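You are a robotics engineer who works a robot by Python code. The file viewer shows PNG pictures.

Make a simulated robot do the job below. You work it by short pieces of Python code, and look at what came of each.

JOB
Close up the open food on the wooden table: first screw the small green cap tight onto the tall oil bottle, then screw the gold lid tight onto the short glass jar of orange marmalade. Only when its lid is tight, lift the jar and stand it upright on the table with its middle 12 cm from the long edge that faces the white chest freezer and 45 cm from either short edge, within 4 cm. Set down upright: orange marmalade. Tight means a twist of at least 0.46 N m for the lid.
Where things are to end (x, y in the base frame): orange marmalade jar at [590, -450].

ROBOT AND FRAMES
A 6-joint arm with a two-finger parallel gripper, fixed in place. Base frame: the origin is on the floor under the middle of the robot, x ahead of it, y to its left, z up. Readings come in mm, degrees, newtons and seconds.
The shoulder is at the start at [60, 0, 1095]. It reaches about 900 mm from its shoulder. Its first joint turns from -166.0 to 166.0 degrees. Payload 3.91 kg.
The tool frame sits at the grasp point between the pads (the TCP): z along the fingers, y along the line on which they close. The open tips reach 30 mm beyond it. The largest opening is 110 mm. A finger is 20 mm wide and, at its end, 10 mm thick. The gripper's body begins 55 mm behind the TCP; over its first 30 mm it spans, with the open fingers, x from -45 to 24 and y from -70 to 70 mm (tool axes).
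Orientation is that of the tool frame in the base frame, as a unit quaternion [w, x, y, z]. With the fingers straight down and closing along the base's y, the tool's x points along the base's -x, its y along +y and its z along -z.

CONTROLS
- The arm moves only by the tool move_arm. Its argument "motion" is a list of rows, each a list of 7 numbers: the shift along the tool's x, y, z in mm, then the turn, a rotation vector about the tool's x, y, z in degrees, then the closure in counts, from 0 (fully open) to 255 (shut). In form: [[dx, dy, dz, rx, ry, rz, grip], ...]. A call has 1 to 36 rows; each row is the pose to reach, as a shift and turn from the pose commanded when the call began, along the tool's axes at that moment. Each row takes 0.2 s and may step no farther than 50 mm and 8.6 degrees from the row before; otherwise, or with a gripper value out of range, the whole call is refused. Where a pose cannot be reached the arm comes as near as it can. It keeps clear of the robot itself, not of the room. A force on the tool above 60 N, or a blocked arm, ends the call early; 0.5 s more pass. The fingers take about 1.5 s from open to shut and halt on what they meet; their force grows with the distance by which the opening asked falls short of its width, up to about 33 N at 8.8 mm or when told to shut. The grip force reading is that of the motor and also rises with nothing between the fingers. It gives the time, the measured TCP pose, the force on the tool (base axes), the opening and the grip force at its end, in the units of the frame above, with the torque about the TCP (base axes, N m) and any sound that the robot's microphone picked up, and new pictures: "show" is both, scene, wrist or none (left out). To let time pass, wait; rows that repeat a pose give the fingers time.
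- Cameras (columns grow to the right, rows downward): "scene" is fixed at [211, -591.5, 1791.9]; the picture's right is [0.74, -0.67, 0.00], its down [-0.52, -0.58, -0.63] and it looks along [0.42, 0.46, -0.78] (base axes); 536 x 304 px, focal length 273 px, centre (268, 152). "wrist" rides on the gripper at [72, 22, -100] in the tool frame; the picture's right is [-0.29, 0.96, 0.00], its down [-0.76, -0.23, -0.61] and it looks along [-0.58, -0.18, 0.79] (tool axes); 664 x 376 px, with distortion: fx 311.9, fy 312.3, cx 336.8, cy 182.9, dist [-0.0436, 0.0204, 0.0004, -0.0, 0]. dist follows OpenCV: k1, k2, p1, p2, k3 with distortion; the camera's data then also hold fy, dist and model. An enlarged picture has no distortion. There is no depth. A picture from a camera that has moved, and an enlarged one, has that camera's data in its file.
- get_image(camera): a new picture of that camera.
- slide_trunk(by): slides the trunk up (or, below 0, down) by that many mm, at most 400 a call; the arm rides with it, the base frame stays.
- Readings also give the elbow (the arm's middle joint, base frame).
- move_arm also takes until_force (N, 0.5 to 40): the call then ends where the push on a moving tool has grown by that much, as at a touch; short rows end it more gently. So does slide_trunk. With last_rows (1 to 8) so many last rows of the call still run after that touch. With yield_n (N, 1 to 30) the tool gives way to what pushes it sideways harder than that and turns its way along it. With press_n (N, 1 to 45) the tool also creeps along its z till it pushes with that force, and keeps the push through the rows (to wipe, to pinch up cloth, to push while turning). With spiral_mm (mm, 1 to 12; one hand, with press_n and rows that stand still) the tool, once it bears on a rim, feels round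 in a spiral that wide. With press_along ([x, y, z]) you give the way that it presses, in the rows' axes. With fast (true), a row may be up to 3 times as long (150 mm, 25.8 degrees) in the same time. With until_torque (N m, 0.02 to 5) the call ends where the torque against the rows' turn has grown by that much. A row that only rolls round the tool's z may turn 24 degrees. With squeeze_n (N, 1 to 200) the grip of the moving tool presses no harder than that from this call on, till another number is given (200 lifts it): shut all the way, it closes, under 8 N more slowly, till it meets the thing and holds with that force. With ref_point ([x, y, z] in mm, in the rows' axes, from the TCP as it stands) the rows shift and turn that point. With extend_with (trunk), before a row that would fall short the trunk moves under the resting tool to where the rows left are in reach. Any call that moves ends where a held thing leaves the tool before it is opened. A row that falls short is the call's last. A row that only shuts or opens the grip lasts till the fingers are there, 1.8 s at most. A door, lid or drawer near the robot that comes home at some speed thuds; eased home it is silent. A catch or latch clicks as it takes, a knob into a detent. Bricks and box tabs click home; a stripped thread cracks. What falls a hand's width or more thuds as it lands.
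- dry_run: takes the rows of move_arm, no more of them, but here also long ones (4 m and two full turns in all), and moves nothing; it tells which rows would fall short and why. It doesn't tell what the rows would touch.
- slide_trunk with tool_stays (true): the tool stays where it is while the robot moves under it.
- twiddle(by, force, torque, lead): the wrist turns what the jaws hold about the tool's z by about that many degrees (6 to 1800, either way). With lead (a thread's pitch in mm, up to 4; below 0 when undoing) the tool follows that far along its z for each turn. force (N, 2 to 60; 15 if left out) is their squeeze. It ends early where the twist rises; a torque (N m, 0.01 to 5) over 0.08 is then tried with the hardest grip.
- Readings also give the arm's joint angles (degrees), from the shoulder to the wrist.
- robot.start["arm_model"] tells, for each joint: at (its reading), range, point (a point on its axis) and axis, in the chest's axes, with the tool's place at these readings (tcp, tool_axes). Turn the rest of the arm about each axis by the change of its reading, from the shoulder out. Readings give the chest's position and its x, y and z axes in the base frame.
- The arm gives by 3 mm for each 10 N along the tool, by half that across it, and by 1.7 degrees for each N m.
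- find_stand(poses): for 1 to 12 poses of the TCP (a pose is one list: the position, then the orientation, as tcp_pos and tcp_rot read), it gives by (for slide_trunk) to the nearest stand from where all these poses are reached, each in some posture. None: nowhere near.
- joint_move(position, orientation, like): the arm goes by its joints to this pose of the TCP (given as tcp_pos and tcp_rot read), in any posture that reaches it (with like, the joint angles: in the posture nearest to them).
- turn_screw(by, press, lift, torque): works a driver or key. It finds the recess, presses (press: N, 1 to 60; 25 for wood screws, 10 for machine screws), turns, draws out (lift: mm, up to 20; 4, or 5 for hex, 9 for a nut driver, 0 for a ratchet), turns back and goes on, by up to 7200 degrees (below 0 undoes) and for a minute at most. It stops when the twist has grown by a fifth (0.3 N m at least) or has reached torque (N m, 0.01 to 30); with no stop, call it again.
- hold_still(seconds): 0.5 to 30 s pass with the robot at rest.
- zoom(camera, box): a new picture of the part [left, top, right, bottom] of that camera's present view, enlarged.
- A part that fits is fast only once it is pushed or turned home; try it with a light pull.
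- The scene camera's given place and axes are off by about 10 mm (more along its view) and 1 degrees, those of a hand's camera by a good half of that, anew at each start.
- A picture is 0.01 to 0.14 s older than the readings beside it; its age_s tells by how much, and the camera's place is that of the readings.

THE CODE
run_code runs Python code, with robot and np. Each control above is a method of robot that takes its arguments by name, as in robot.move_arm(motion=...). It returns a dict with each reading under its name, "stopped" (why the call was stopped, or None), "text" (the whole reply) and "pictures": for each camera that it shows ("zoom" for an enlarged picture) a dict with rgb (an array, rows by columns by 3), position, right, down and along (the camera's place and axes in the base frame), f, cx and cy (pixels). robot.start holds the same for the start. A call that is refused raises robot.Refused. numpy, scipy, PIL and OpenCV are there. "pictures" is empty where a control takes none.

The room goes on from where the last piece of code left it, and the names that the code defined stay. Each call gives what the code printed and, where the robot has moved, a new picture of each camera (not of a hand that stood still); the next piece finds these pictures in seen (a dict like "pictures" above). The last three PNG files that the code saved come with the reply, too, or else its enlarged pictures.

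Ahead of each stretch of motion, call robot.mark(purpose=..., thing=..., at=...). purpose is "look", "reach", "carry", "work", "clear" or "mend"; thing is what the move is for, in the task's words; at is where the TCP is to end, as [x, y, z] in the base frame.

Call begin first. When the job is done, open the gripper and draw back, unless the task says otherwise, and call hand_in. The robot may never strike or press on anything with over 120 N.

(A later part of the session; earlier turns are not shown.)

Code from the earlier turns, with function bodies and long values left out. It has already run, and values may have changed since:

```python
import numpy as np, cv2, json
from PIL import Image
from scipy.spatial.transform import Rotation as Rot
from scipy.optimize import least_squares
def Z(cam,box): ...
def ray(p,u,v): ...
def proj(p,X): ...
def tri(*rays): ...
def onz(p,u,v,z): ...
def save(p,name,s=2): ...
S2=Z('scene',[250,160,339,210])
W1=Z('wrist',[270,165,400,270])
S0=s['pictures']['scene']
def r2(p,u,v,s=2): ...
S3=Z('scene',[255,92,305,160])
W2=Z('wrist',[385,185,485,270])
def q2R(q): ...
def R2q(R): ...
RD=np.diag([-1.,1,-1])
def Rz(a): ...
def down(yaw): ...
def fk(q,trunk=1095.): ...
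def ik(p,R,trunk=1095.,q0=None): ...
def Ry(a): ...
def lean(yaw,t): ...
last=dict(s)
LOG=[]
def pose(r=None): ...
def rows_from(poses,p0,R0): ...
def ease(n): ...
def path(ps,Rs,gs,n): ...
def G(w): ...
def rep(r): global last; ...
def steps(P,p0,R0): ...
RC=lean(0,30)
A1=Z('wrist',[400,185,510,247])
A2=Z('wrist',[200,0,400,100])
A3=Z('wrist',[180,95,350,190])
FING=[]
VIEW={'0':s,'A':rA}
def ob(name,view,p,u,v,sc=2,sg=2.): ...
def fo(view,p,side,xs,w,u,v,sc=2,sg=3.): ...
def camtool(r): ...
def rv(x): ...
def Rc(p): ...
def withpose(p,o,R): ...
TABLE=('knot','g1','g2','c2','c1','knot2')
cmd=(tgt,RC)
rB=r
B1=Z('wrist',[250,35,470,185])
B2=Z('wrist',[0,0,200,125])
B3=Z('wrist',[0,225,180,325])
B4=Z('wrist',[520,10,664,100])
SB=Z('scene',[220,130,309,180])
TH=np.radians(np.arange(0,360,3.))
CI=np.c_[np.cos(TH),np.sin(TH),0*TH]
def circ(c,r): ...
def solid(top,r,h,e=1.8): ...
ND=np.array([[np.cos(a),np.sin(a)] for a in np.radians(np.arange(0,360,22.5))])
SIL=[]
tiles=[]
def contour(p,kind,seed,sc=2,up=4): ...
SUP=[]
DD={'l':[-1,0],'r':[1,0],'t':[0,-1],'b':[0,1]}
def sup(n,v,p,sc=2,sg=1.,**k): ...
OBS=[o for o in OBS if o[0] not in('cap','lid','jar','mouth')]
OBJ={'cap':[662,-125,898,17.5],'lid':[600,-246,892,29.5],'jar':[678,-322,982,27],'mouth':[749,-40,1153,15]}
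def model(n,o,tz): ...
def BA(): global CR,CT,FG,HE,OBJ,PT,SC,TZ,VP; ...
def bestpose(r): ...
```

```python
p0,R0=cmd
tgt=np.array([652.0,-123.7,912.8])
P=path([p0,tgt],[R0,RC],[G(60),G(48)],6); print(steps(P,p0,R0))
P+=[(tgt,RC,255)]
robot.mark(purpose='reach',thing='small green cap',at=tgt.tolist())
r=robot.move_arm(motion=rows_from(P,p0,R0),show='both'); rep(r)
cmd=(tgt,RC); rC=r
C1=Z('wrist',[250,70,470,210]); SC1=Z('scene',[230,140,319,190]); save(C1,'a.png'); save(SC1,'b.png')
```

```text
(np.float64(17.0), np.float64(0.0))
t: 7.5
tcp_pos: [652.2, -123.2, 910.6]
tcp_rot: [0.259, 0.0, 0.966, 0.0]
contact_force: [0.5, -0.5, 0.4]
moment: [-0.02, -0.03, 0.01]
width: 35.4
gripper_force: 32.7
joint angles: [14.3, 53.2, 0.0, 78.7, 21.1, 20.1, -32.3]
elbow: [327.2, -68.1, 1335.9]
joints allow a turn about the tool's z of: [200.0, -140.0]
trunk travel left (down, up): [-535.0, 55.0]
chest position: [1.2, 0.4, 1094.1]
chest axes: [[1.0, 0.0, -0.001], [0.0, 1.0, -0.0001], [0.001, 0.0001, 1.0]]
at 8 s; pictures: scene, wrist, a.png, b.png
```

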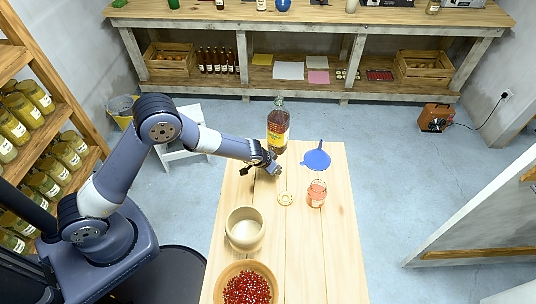

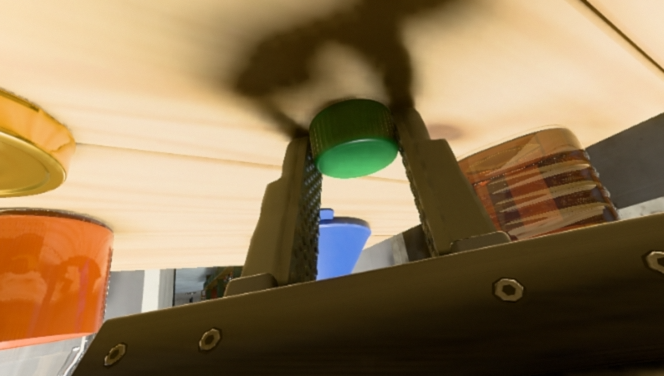

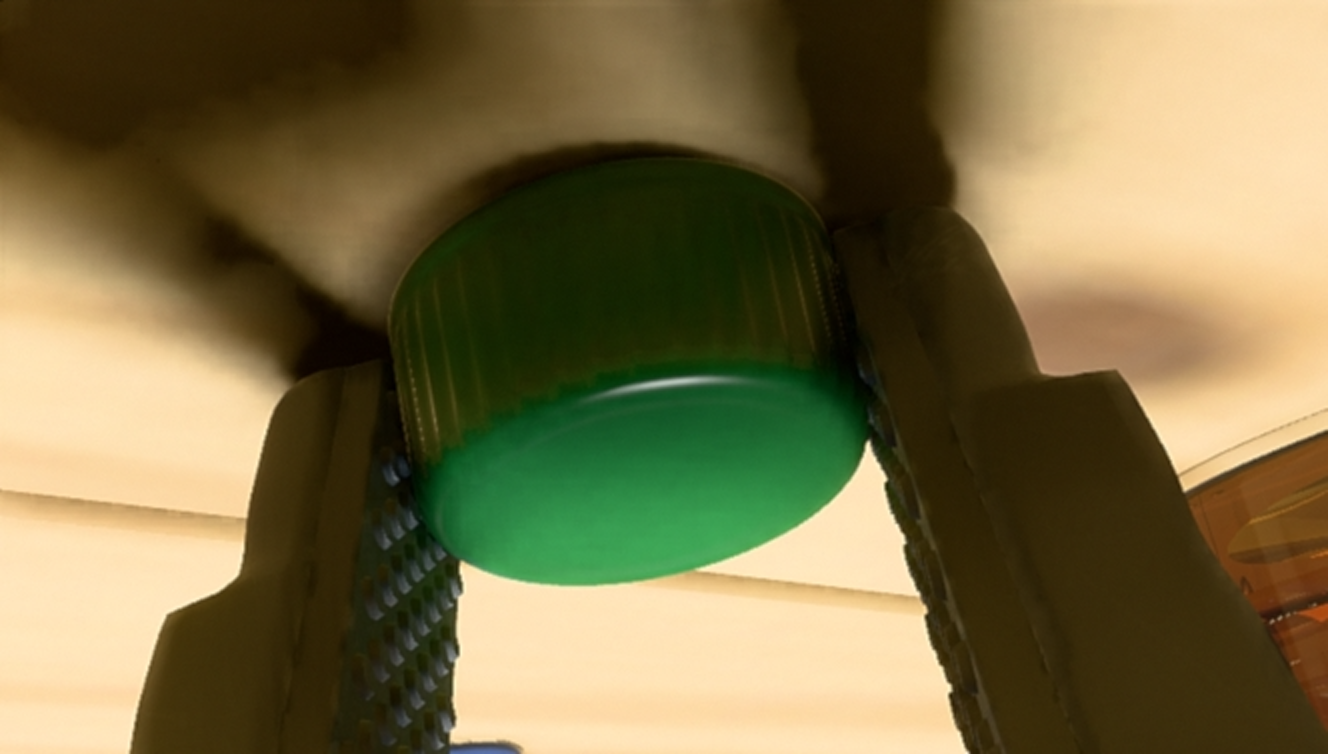

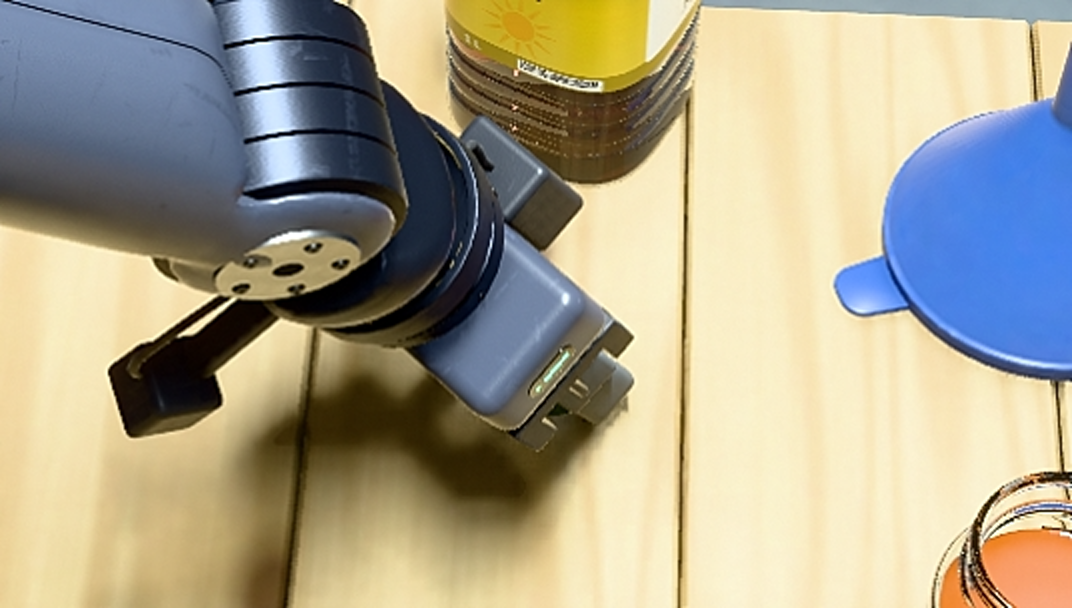

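```python
pC,RCm=bestpose(rC); print(pC)
def wc(p,r):
    pp,R=bestpose(r); return withpose(p,pp+R@HE[0],R@HE[1])
def tc(p): return withpose(p,*HE)
def scn(p): return withpose(p,*SC)
def draw(p,sets,name,sc=2,gain=1.):
    im=cv2.resize(np.ascontiguousarray(p['rgb']),None,fx=sc,fy=sc,interpolation=cv2.INTER_CUBIC)
    im=(255*(im/255.)**(1/gain)).astype(np.uint8)
    for S_,col in sets:
        for u,v in (proj(p,S_)+.5)*sc-.5: cv2.circle(im,(int(round(u)),int(round(v))),1,col,-1)
    Image.fromarray(im).save(name)
o=OBJ['cap']
draw(wc(C1,rC),[(circ(o[:3]+[0,0,-.6],o[3]-.5),(255,0,255)),(circ([o[0],o[1],TZ],o[3]),(255,0,0))],'a.png',gain=1.6)
def f(x):
    uv=(proj(wc(C1,rC),solid(x,17.88,17.9))+.5)*2-.5
    return [uv[:,0].min()-388,uv[:,0].max()-869,uv[:,1].min()-156,uv[:,1].max()-585]
r_=least_squares(f,o[:3]); print(r_.x,r_.fun,f(o[:3]))
print('cap top in tool',RCm.T@(r_.x-pC),RCm.T@(o[:3]-pC))
C=np.array([749,-40,1156.]); az=np.degrees(np.arctan2(C[1],C[0]-60)); print(az)
for dz in (0,15,30):
  for a in (45,55,60,65,70):
    R=lean(az+a,30); p=C+[0,0,dz]-R@(RCm.T@(o[:3]-pC)); print(dz,a,*ik(p,R,1149))
```

```text
[ 652.82 -123.71  911.54]
[ 662.07 -123.87  897.34] [ 0.37 -0.35 -0.37  0.44] [np.float64(-5.289869402357908), np.float64(-5.202084880301982), np.float64(-12.345402725139536), np.float64(-8.725661679633731)]
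cap top in tool [-0.89 -0.15 16.92] [-0.   -0.32 17.17]
-3.3225857451260037
0 45 [ 10.58  54.94   0.    35.81  24.63  71.5  -56.5 ] 1.4266078452026997e-11
0 55 [ 11.53  58.76  -0.    28.72  27.01  79.22 -65.21] 1.7637330219803817e-13
0 60 [ 11.89  61.1   -0.    24.3   27.92  83.54 -69.04] 2.994077149236613e-13
0 65 [ 12.17  63.85  -0.    19.02  28.7   88.25 -72.47] 5.054803653900915e-12
0 70 [ 12.37  67.28   0.    12.35  29.45  93.59 -75.39] 1.0996298783247158e-09
15 45 [ 10.58  54.67  -0.    33.76  24.33  73.62 -55.49] 1.861221619399159e-11
15 55 [ 11.53  58.67  -0.    26.34  26.82  81.42 -64.08] 3.815501814498359e-13
15 60 [ 11.89  61.16  -0.    21.64  27.8   85.84 -67.82] 1.843330052971726e-12
15 65 [ 12.17  64.16   0.    15.87  28.69  90.74 -71.11] 3.751365532261264e-11
15 70 [ 12.37  68.11  -0.     8.14  29.6   96.53 -73.72] 2.882887503040969e-13
30 45 [ 10.58  54.52  -0.    31.46  24.05  75.84 -54.45] 4.086095838717134e-11
30 55 [ 11.53  58.75   0.    23.63  26.67  83.77 -62.89] 3.875281805322138e-13
30 60 [ 11.89  61.45  -0.    18.53  27.74  88.33 -66.5 ] 2.4265824017663627e-12
30 65 [ 12.17  64.82  -0.    12.03  28.75  93.54 -69.58] 6.53668412356633e-10
30 70 [ 12.37  69.82  -0.     2.13  29.91 100.26 -71.57] 1.4625630818167451e-10
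at 8 s; pictures: a.png
```

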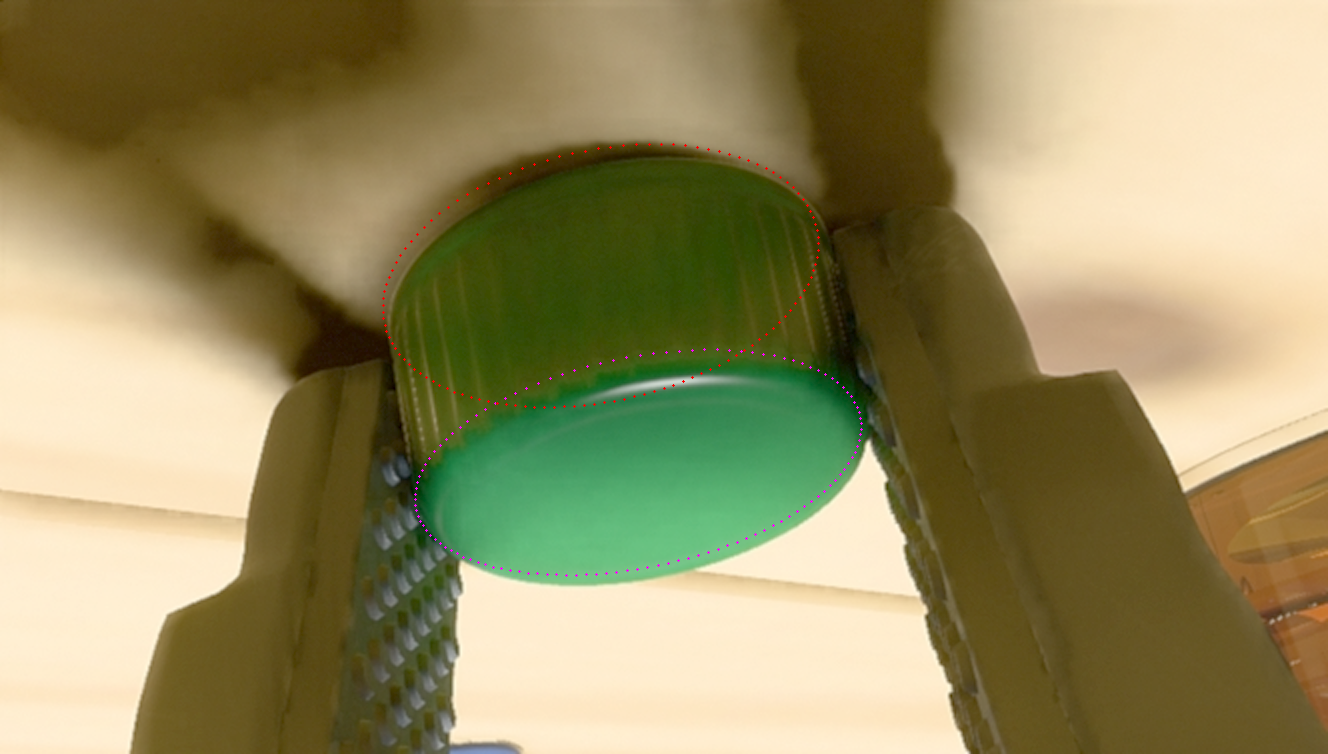

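```python
CAPT=np.array([-0.7,0,17.0]); DN=np.array([.5,0,np.sqrt(3)/2])
def at(C,yaw,t=30,ref=None):
    ref=CAPT if ref is None else ref
    R=lean(yaw,t); return np.array(C,float)-R@ref,R
M=OBJ['mouth'][:3].copy()
fin=at(M+[0,0,18+6],57)
robot.mark(purpose='carry',thing='small green cap',at=fin[0].tolist())
r=robot.slide_trunk(by=55); rep(r)
print(pose(r)[0]-pose(rC)[0])
```

```text
t: 8.8
tcp_pos: [652.9, -123.0, 966.9]
tcp_rot: [0.259, 0.0, 0.966, 0.0]
contact_force: [-0.1, 0.0, -0.5]
moment: [0.0, -0.08, 0.02]
width: 35.4
gripper_force: 32.8
joint angles: [14.2, 53.3, 0.0, 78.7, 21.1, 20.0, -32.4]
elbow: [326.5, -70.1, 1388.9]
trunk travel left (down, up): [-590.0, 0.0]
chest position: [0.4, 0.1, 1150.2]
chest axes: [[1.0, 0.0, -0.0011], [0.0, 1.0, -0.0001], [0.0011, 0.0001, 1.0]]
[ 0.7  0.2 56.3]
at 9 s; pictures: scene, wrist
```

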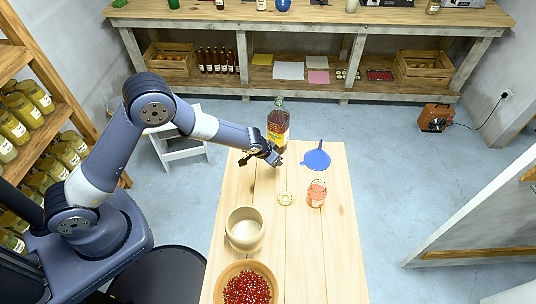

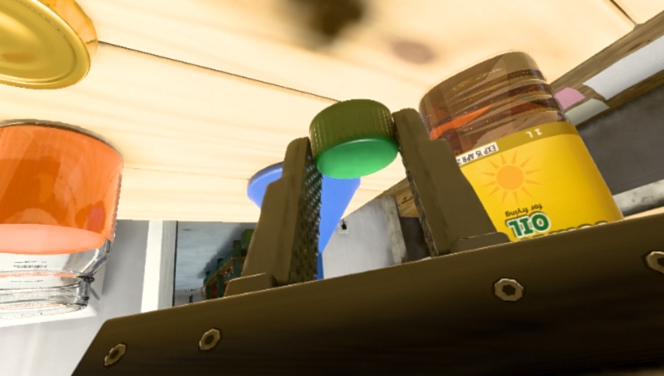

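```python
C2=Z('wrist',[250,70,470,210]); rC2=r
p0,R0=cmd[0]+[0,0,55],cmd[1]
w1=at([672,-100,1130],10); w2=at([695,-76,1200],17); w3=at([733,-49,1215],26)
P=path([p0,w1[0],w2[0],w3[0]],[R0,w1[1],w2[1],w3[1]],[255]*4,13); print(steps(P,p0,R0))
rows=rows_from(P,p0,R0); print(robot.dry_run(motion=rows)['text'])
r=robot.move_arm(motion=rows,show='both'); rep(r); cmd=w3; rD=r; print(w3[0],bestpose(r)[0])
D1=Z('wrist',[240,30,460,190]); save(D1,'a.png'); SD=Z('scene',[230,60,330,125]); save(SD,'b.png')
```

```text
(np.float64(35.6), np.float64(4.0))
every row is in reach
t: 11.8
tcp_pos: [725.3, -53.9, 1228.7]
tcp_rot: [0.25, -0.218, 0.942, 0.058]
contact_force: [0.7, 0.5, -0.3]
moment: [0.0, 0.03, -0.01]
width: 35.4
gripper_force: 33.3
joint angles: [9.7, 46.5, 0.0, 40.9, 18.1, 68.6, -38.9]
elbow: [299.2, -41.7, 1422.9]
joints allow a turn about the tool's z of: [210.0, -130.0]
trunk travel left (down, up): [-590.0, 0.0]
chest position: [0.5, 0.3, 1150.2]
chest axes: [[1.0, 0.0, -0.0011], [0.0, 1.0, -0.0002], [0.0011, 0.0002, 1.0]]
[ 724.82  -52.99 1229.37] [ 725.24  -53.12 1228.93]
at 12 s; pictures: scene, wrist, a.png, b.png
```

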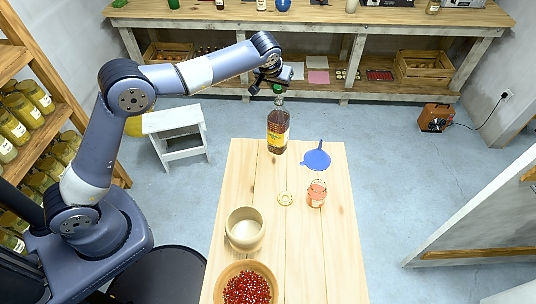

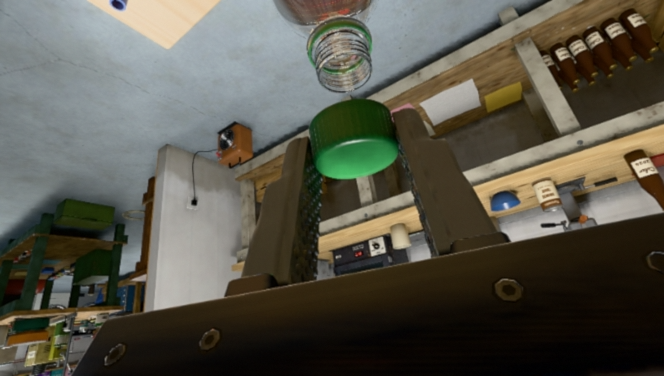

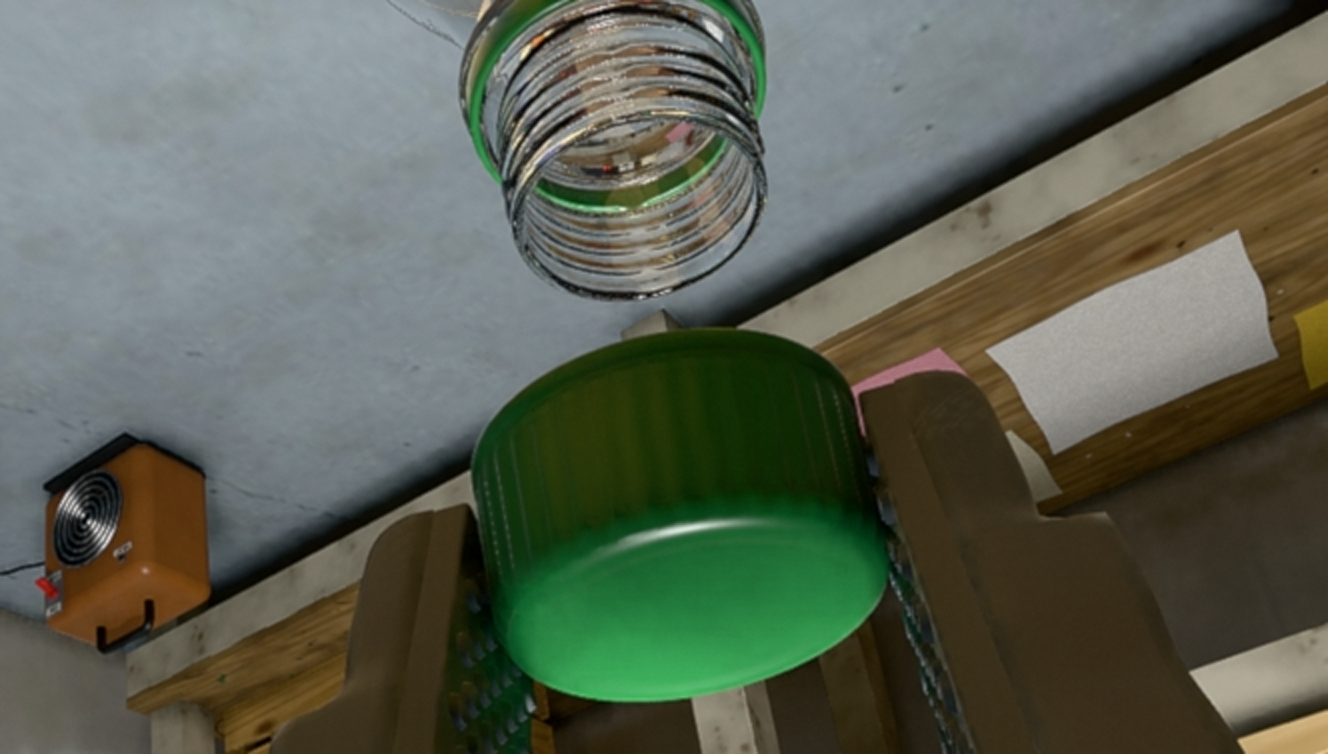

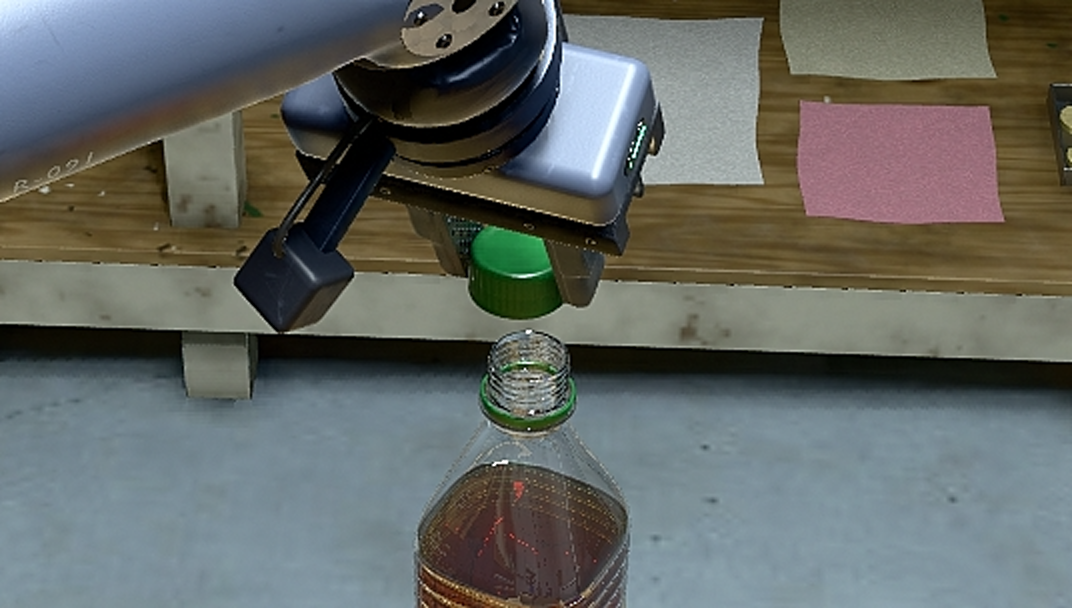

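```python
VIEW['D']=rD; VIEW['C']=rC
sup('mouth','D',D1,l=508,r=768,b=302)
sup('cap','C',C1,l=388,r=869,t=156,b=585,sg=2)
BA()
o=OBJ['mouth']
v=withpose(D1,VP['D'][0]+VP['D'][1]@HE[0],VP['D'][1]@HE[1])
def capfit(p,l,r,t,b,rad=17.88,h=17.9,tilt=30):
    Rl=lean(0,tilt)
    def f(x):
        uv=(proj(tc(p),solid(np.zeros(3),rad,h)@Rl+x)+.5)*2-.5
        return [uv[:,0].min()-l,uv[:,0].max()-r,uv[:,1].min()-t,uv[:,1].max()-b]
    r_=least_squares(f,[0,0,17.]); return r_.x,r_.fun
cf=capfit(D1,471,890,326,702); print(cf, VP['C'][1].T@(OBJ['cap'][:3]-VP['C'][0]))
ctop=VP['D'][0]+VP['D'][1]@cf[0]
draw(v,[(circ(o[:3],o[3]-.4),(255,0,255)),(circ(o[:3]-[0,0,17],17.3),(255,0,0)),(circ(ctop-[0,0,17.9],17.9),(255,0,0)),(circ(ctop-[0,0,.6],17.4),(255,0,0))],'a.png')
```

```text
he [-2.28 -9.2   9.43  0.04  0.07  0.38] [0.41 0.29 0.79 0.12 0.1  0.07]
sc [  1.5    3.93 -16.23   0.8   -0.48  -0.33] [3.98 3.51 3.25 0.22 0.22 0.14]
fing [-0.33  0.77 -0.02] table 878.6703823969619 0.7500141074108339
0 [ 0.05 -0.01  0.06 -0.04 -0.07  0.06] [ 306.64 -106.48 1296.23]
A [-0.11 -0.   -0.19 -0.06  0.11  0.05] [ 450.43 -111.06 1190.86]
B [ 0.19 -0.09  0.41  0.06 -0.03 -0.07] [ 617.49 -125.69  973.43]
D [ 0.06  0.25  0.02 -0.02 -0.02  0.  ] [ 725.15  -52.99 1228.72]
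C [-0.19 -0.14 -0.26  0.01  0.01 -0.  ] [ 652.45 -123.9   911.05]
cap [ 661.93 -124.12  896.58   17.87] [0.96 0.32 0.74 0.1 ]
lid [ 598.27 -244.48  892.41   30.14] [0.92 0.43 0.78 0.13]
jar [ 677.99 -320.8   981.96   27.55] [0.99 0.51 0.72 0.1 ]
mouth [ 748.4   -40.44 1153.17   15.01] [1.09 0.44 0.72 0.13]
big [('lid', 'B', array([-1.42,  0.83, -0.12, -0.92, -1.14, -1.06, -0.34,  1.  ,  2.65,
       -1.55, -3.1 , -0.  ,  0.17,  0.45, -0.62, -1.34]))] cost 34.12791456829159
(array([-1.02, -0.16, 17.05]), array([-0.35,  0.33,  0.35, -0.42])) [-0.96 -0.21 17.27]
at 12 s; pictures: a.png
```

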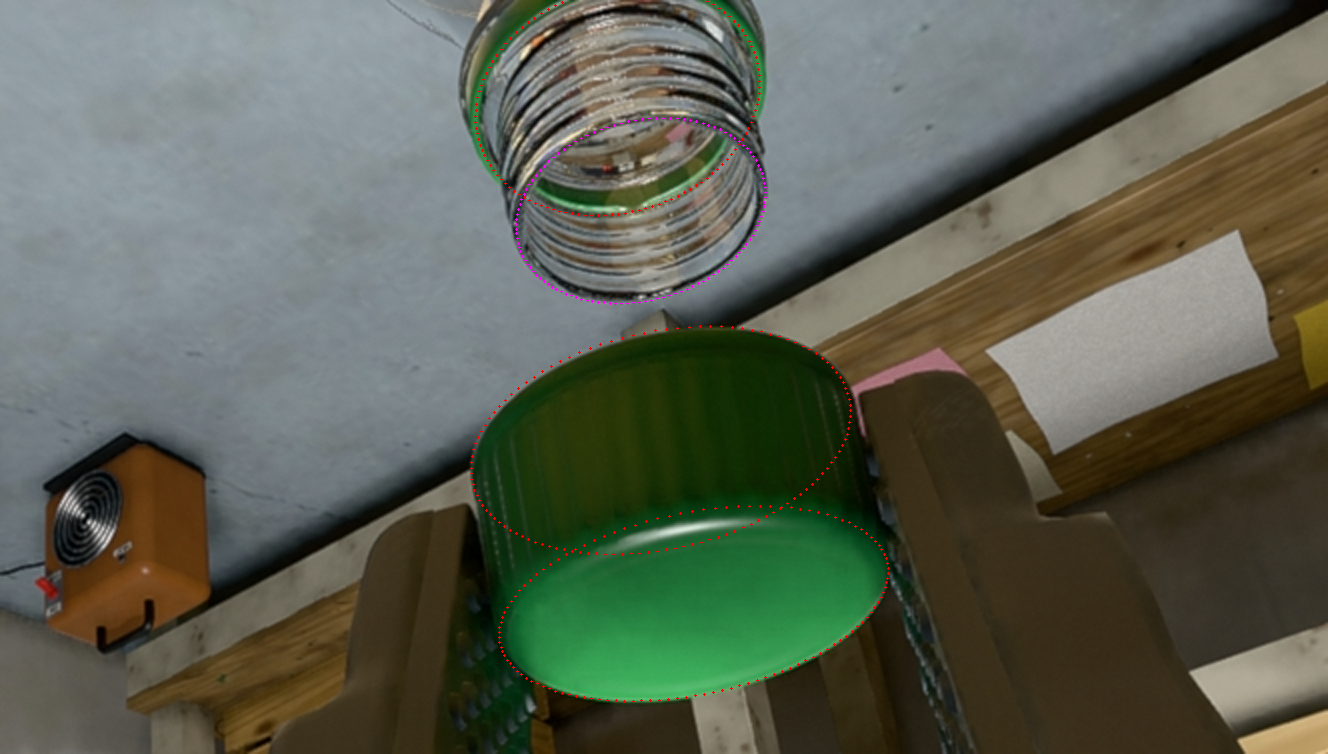

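```python
CAPT=np.array([-1.0,-0.1,17.1]); M=OBJ['mouth'][:3].copy()
p0,R0=cmd
w=at(M+[-.3,0,17.9+6.5],57)
P=path([p0,w[0]],[R0,w[1]],[255]*2,8); print(steps(P,p0,R0))
r=robot.move_arm(motion=rows_from(P,p0,R0),show='both'); rep(r); cmd=w; rE=r; print(w[0],bestpose(r)[0])
E1=Z('wrist',[240,30,460,190]); SE=Z('scene',[235,75,324,125]); save(SE,'b.png')
pp,RR=bestpose(r); ctop=pp+RR@CAPT; print('cap top',ctop,'axis',RR@DN)
draw(wc(E1,r),[(circ(M,14.6),(255,0,255)),(circ(M-[0,0,17],17.3),(255,0,0)),(circ(ctop-[0,0,17.9],17.9),(255,0,0))],'a.png')
```

```text
(np.float64(7.7), np.float64(5.7))
t: 13.8
tcp_pos: [743.1, -49.3, 1190.0]
tcp_rot: [0.228, -0.46, 0.849, 0.124]
contact_force: [0.3, -0.2, 0.3]
moment: [0.01, 0.0, 0.01]
width: 35.4
gripper_force: 32.7
joint angles: [12.2, 60.7, 0.0, 21.7, 28.0, 86.4, -68.2]
elbow: [356.9, -62.5, 1356.4]
joints allow a turn about the tool's z of: [240.0, -100.0]
trunk travel left (down, up): [-590.0, 0.0]
chest position: [0.8, 0.1, 1150.2]
chest axes: [[1.0, 0.0, -0.0014], [0.0, 1.0, -0.0001], [0.0014, 0.0001, 1.0]]
[ 742.89  -48.28 1191.88] [ 742.66  -48.48 1190.33]
cap top [ 747.87  -40.6  1176.05] axis [-0.  0. -1.]
at 14 s; pictures: scene, wrist, b.png, a.png
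```

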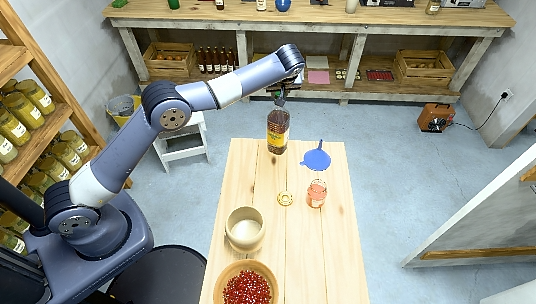

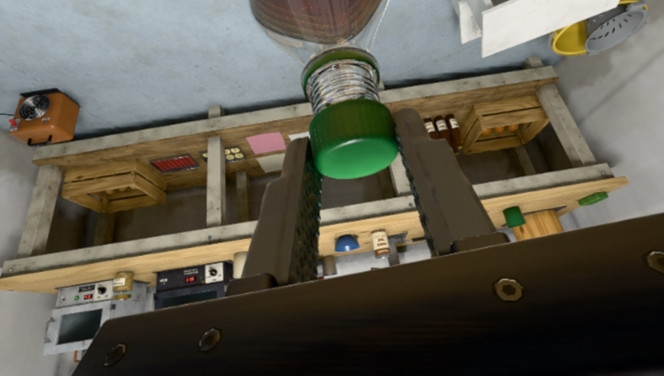

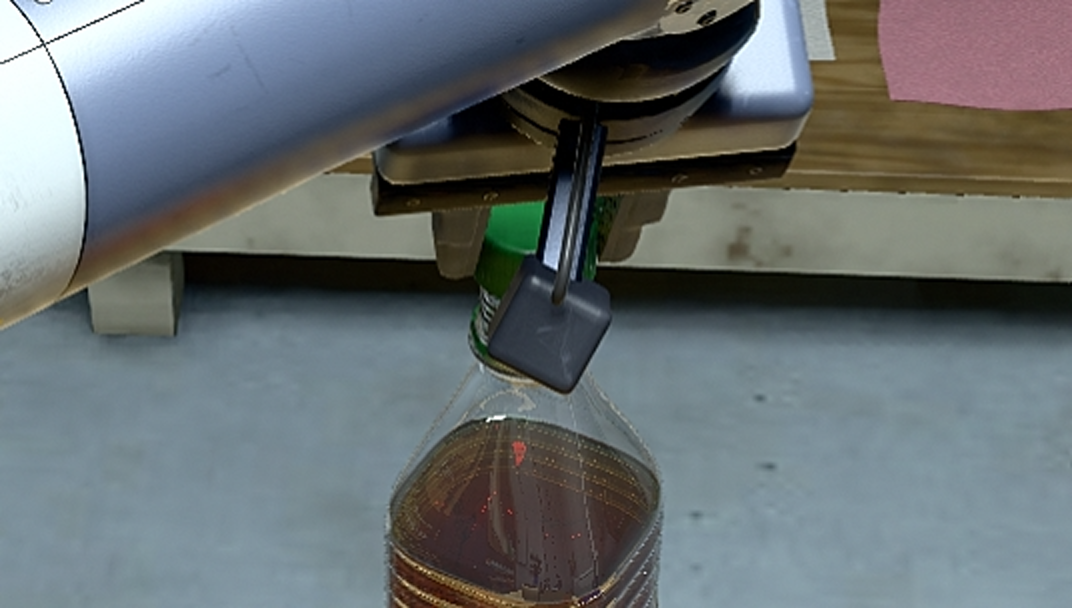

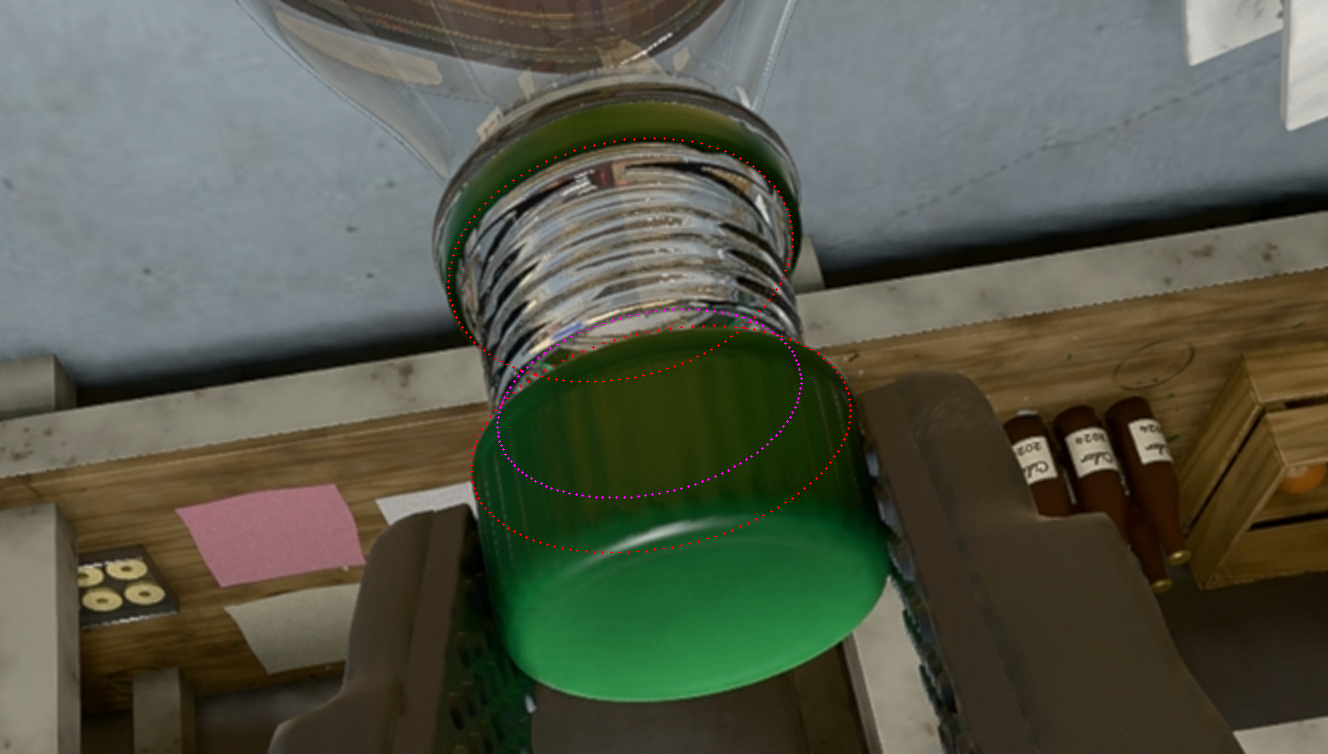

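```python
def state(r,ref=None,dn=None):
    ref=CAPT if ref is None else ref; dn=DN if dn is None else dn
    pp,RR=bestpose(r) if 'wrist' in r['pictures'] else pose(r)
    F=np.array(r['contact_force']); Mo=np.array(r['moment'])-np.cross(RR@ref/1000,F)
    ax=RR@dn
    print('top',pp+RR@ref,'tilt',np.degrees(ax[:2]),'yaw %.1f'%np.degrees(np.arctan2(-RR[0,1],RR[1,1])),'F',F,'M about top',Mo)
p0,R0=cmd
P=[(p0+[.4*min(1,i/2),.2*min(1,i/2),-1.5*i],R0,255) for i in range(1,14)]
robot.mark(purpose='carry',thing='small green cap',at=(p0+[0,0,-15]).tolist())
r=robot.move_arm(motion=rows_from(P,p0,R0),until_force=4,show='both'); rep(r); state(r); rF=r
F1=Z('wrist',[240,30,460,190]); save(F1,'a.png')
```

```text
t: 16.9
tcp_pos: [744.2, -49.2, 1173.3]
tcp_rot: [0.227, -0.461, 0.849, 0.124]
contact_force: [-1.0, -1.0, 0.8]
moment: [-0.02, -0.03, 0.0]
width: 35.4
gripper_force: 33.7
joint angles: [12.1, 60.7, 0.0, 24.6, 28.1, 83.8, -69.4]
elbow: [356.9, -62.5, 1356.4]
joints allow a turn about the tool's z of: [240.0, -100.0]
trunk travel left (down, up): [-590.0, 0.0]
chest position: [0.6, 0.1, 1150.2]
chest axes: [[1.0, 0.0, -0.0013], [0.0, 1.0, -0.0001], [0.0013, 0.0001, 1.0]]
stopped in row 13: the force on the tool changed by as much as was asked; the commanded pose now lies on the row's line, as far along as the tool got
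top [ 748.93  -41.18 1158.91] tilt [-0.06  0.06] yaw 57.0 F [-1.  -1.   0.8] M about top [-0.01 -0.04 -0.  ]
at 17 s; pictures: scene, wrist, a.png
```

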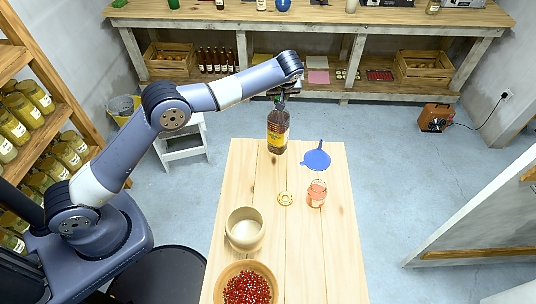

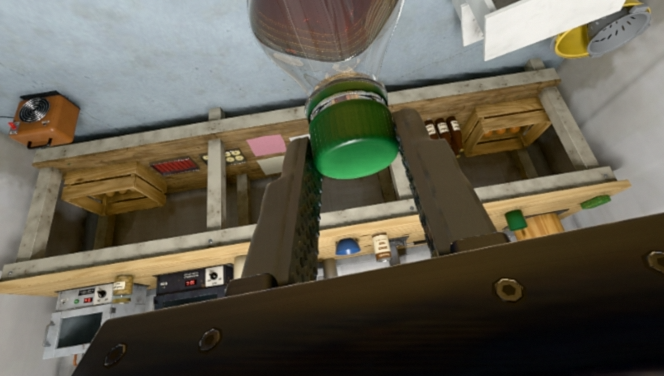

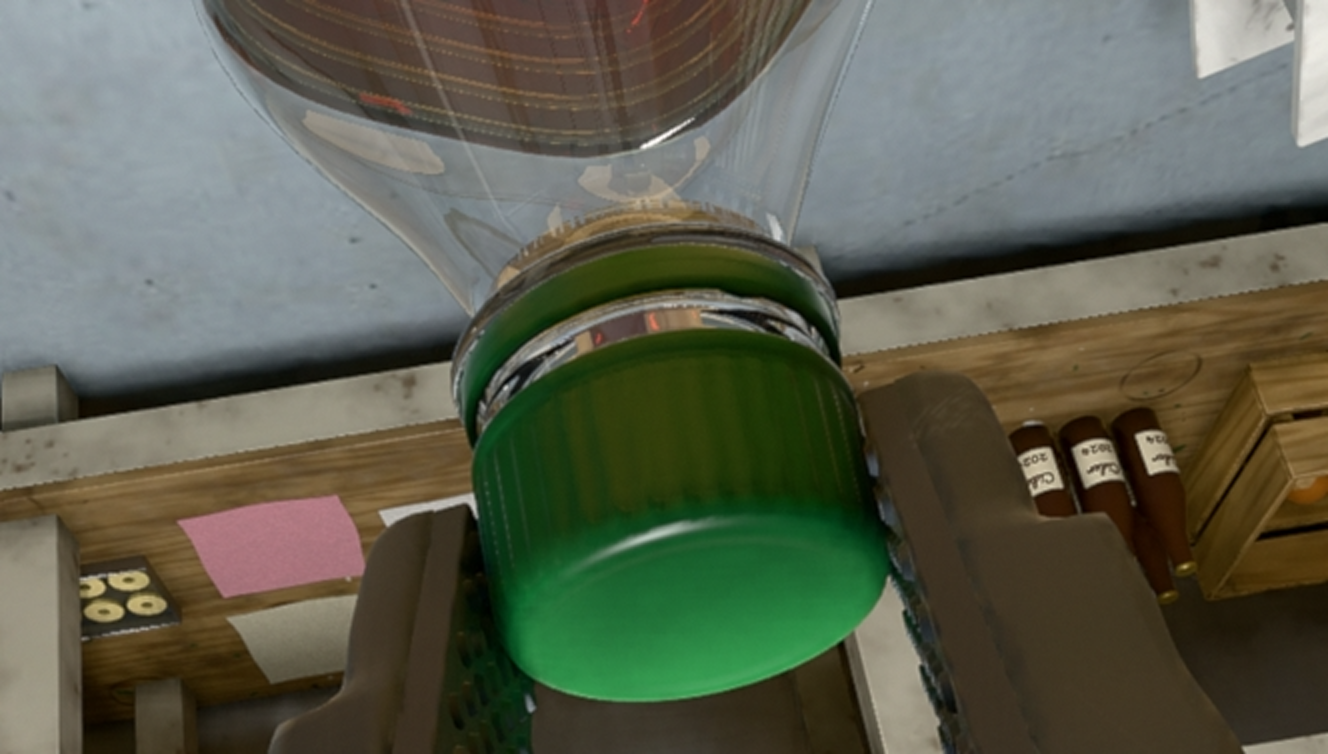

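```python
def prof(total,vmax=7.5):
    n=max(2,int(np.ceil(abs(total)/vmax))+2); w=np.ones(n)
    if n>=6: w[[0,-1]]=.33; w[[1,-2]]=.67
    return np.cumsum(w)/w.sum()*total
def turnrows(total,g=255,dz=0.,vmax=7.5,dn=None,shift=np.zeros(3)):
    dn=DN if dn is None else dn
    return [[float(x) for x in np.r_[(dn*dz+shift)*a/total,dn*a,g]] for a in prof(total,vmax)]
BS0=Z('scene',[250,90,310,160])
robot.mark(purpose='work',thing='small green cap',at=at([748.4,-40.4,1158],-63)[0].tolist())
r=robot.move_arm(motion=turnrows(120,dz=1.),ref_point=CAPT.tolist(),press_n=6,press_along=DN.tolist(),until_torque=0.3,show='both'); rep(r); state(r)
G1=Z('wrist',[240,30,460,190]); save(G1,'a.png'); BS1=Z('scene',[250,90,310,160]); save(np.hstack([BS0['rgb'][:,130:400],BS1['rgb'][:,130:400]]),'b.png',3)
```

```text
t: 21.0
tcp_pos: [745.3, -31.1, 1172.6]
tcp_rot: [0.221, 0.505, 0.823, -0.138]
contact_force: [-0.9, 0.2, 4.4]
moment: [-0.08, -0.04, 0.0]
width: 35.4
gripper_force: 32.7
joint angles: [-5.4, 60.9, 0.0, 24.5, -28.0, 83.7, 68.9]
elbow: [360.6, 28.7, 1354.7]
joints allow a turn about the tool's z of: [100.0, -240.0]
trunk travel left (down, up): [-590.0, 0.0]
chest position: [0.7, 1.3, 1150.7]
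chest axes: [[1.0, 0.0, -0.0009], [0.0, 1.0, -0.0006], [0.0009, 0.0006, 1.0]]
top [ 749.25  -40.44 1158.21] tilt [-0.16 -0.26] yaw -63.2 F [-0.9  0.2  4.4] M about top [-0.05 -0.03  0.01]
at 21 s; pictures: scene, wrist, a.png, b.png
```

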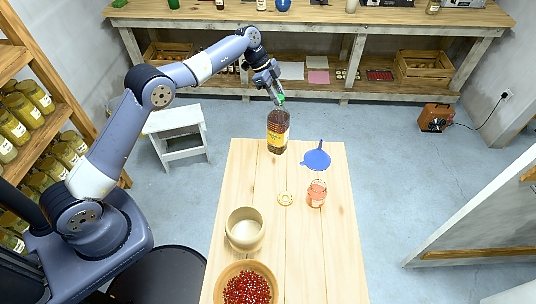

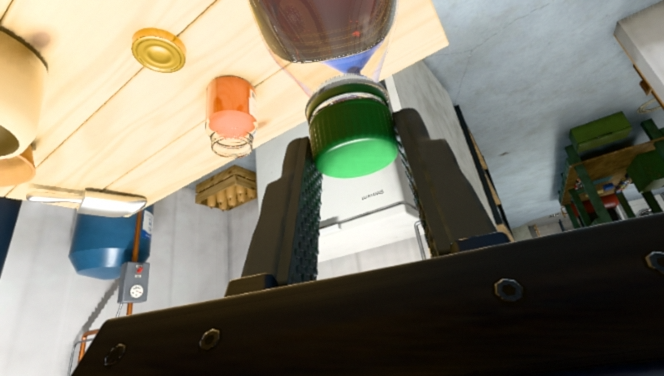

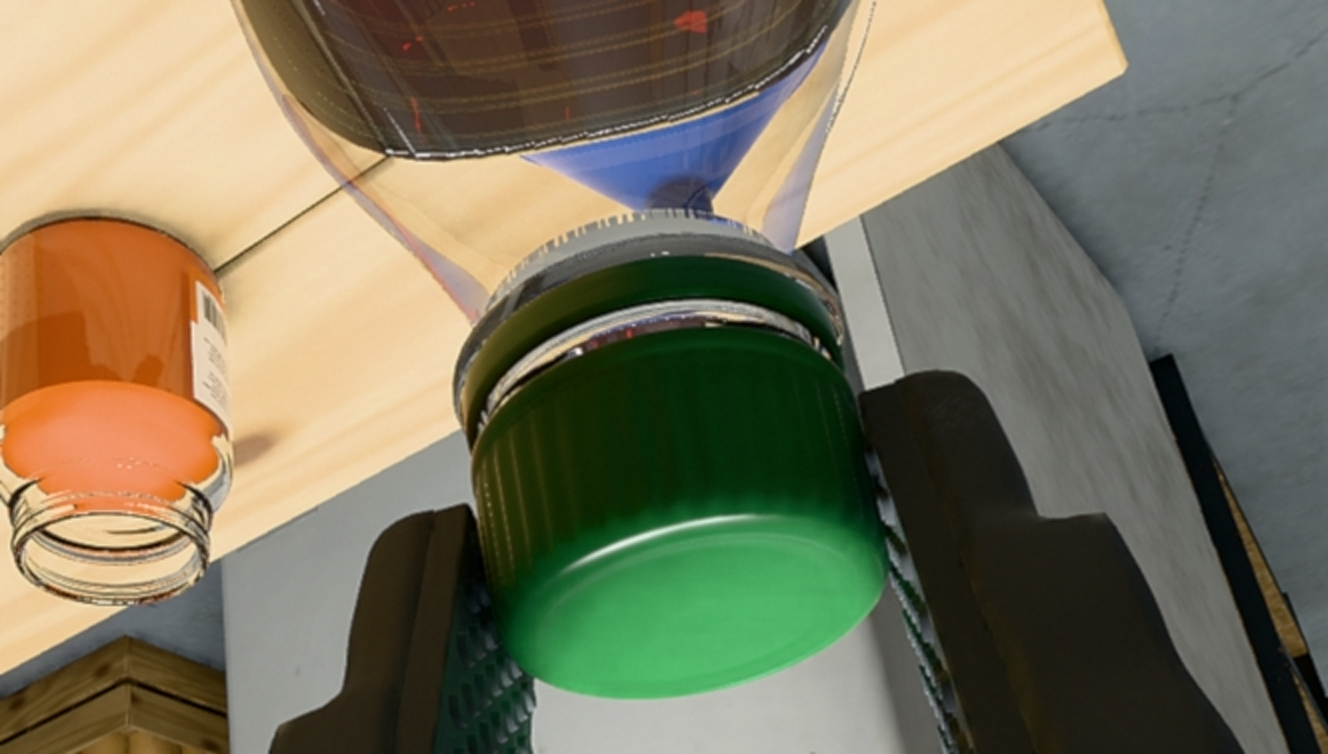

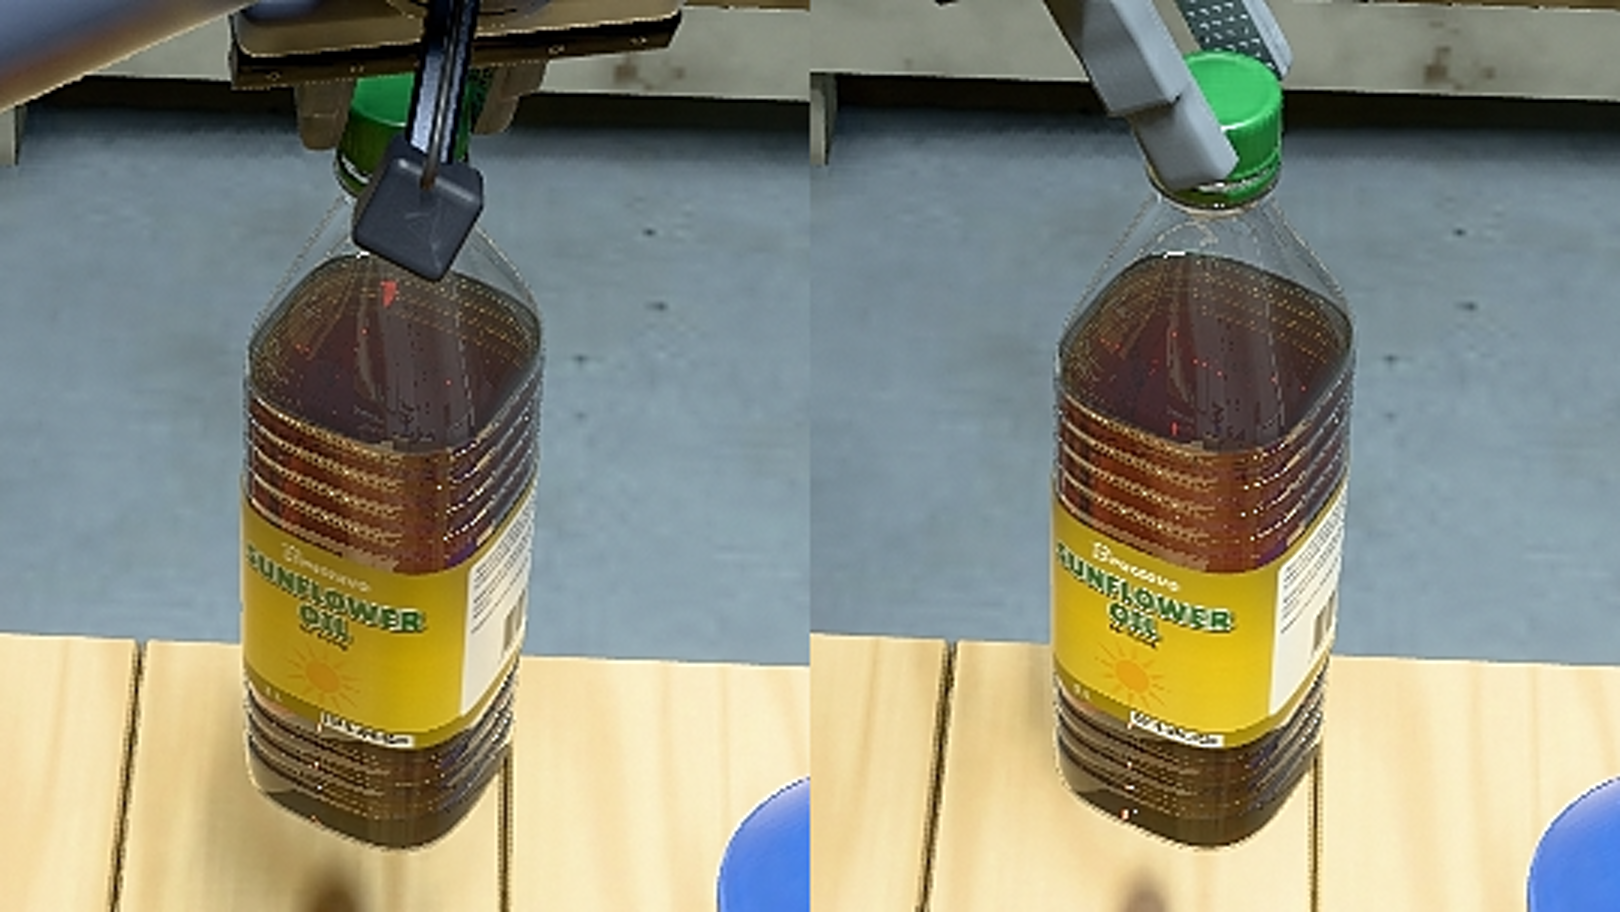

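```python
rG=r; GJ=Z('wrist',[110,15,290,170])
def regrip(back,unload,w,shift_w=(0,0,0),ref=None,dn=None):
    ref=CAPT if ref is None else ref; dn=DN if dn is None else dn
    R=pose()[1]; sh=R.T@np.array(shift_w,float); u=-dn*unload
    rows=[list(np.r_[u,0,0,0,255]),list(np.r_[u,0,0,0,G(w)])]
    for a in prof(-back,8.): rows.append(list(np.r_[u+sh*(-a/back),dn*a,G(w)]))
    rows.append(rows[-1][:6]+[255])
    r=robot.move_arm(motion=[[float(x) for x in q] for q in rows],ref_point=ref.tolist(),show='wrist')
    return r
def short(r):
    global last
    last=r; LOG.append(r)
    print([l for l in r['text'].split('\n') if not l.startswith(('tcp_rot','elbow','joints allow','trunk','chest'))])
r=regrip(120,1.2,50,(-.4,0,.3)); short(r); state(r)
H0=Z('wrist',[240,30,460,190])
if abs(r['width']-35.4)<1 and np.linalg.norm(r['contact_force'])<5:
    r=robot.move_arm(motion=turnrows(120,dz=1.),ref_point=CAPT.tolist(),press_n=8,press_along=DN.tolist(),until_torque=0.18,show='both'); short(r); state(r)
H1=Z('wrist',[240,30,460,190]); save(np.hstack([H0['rgb'][:,150:520],H1['rgb'][:,150:520]]),'a.png'); BS1=Z('scene',[250,90,310,160]); save(np.hstack([BS0['rgb'][:,130:400],BS1['rgb'][:,130:400]]),'b.png',3)
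```

```text
['t: 26.2', 'tcp_pos: [743.8, -47.7, 1171.2]', 'contact_force: [-0.1, 0.3, 0.9]', 'moment: [0.0, -0.04, -0.01]', 'width: 35.5', 'gripper_force: 33.2', 'joint angles: [12.2, 60.9, 0.0, 24.9, 28.2, 83.6, -69.7]']
top [ 748.27  -40.08 1156.93] tilt [-0.12  0.18] yaw 57.0 F [-0.1  0.3  0.9] M about top [-0.01 -0.04 -0.01]
['t: 30.3', 'tcp_pos: [745.1, -32.8, 1169.1]', 'contact_force: [-1.1, 0.5, 6.9]', 'moment: [-0.1, -0.03, 0.03]', 'width: 35.5', 'gripper_force: 33.0', 'joint angles: [-5.3, 60.3, 0.0, 26.3, -27.9, 81.9, 69.3]']
top [ 749.09  -41.97 1155.02] tilt [0.37 0.04] yaw -62.8 F [-1.1  0.5  6.9] M about top [-0.05 -0.02  0.04]
at 30 s; pictures: scene, wrist, a.png, b.png
```

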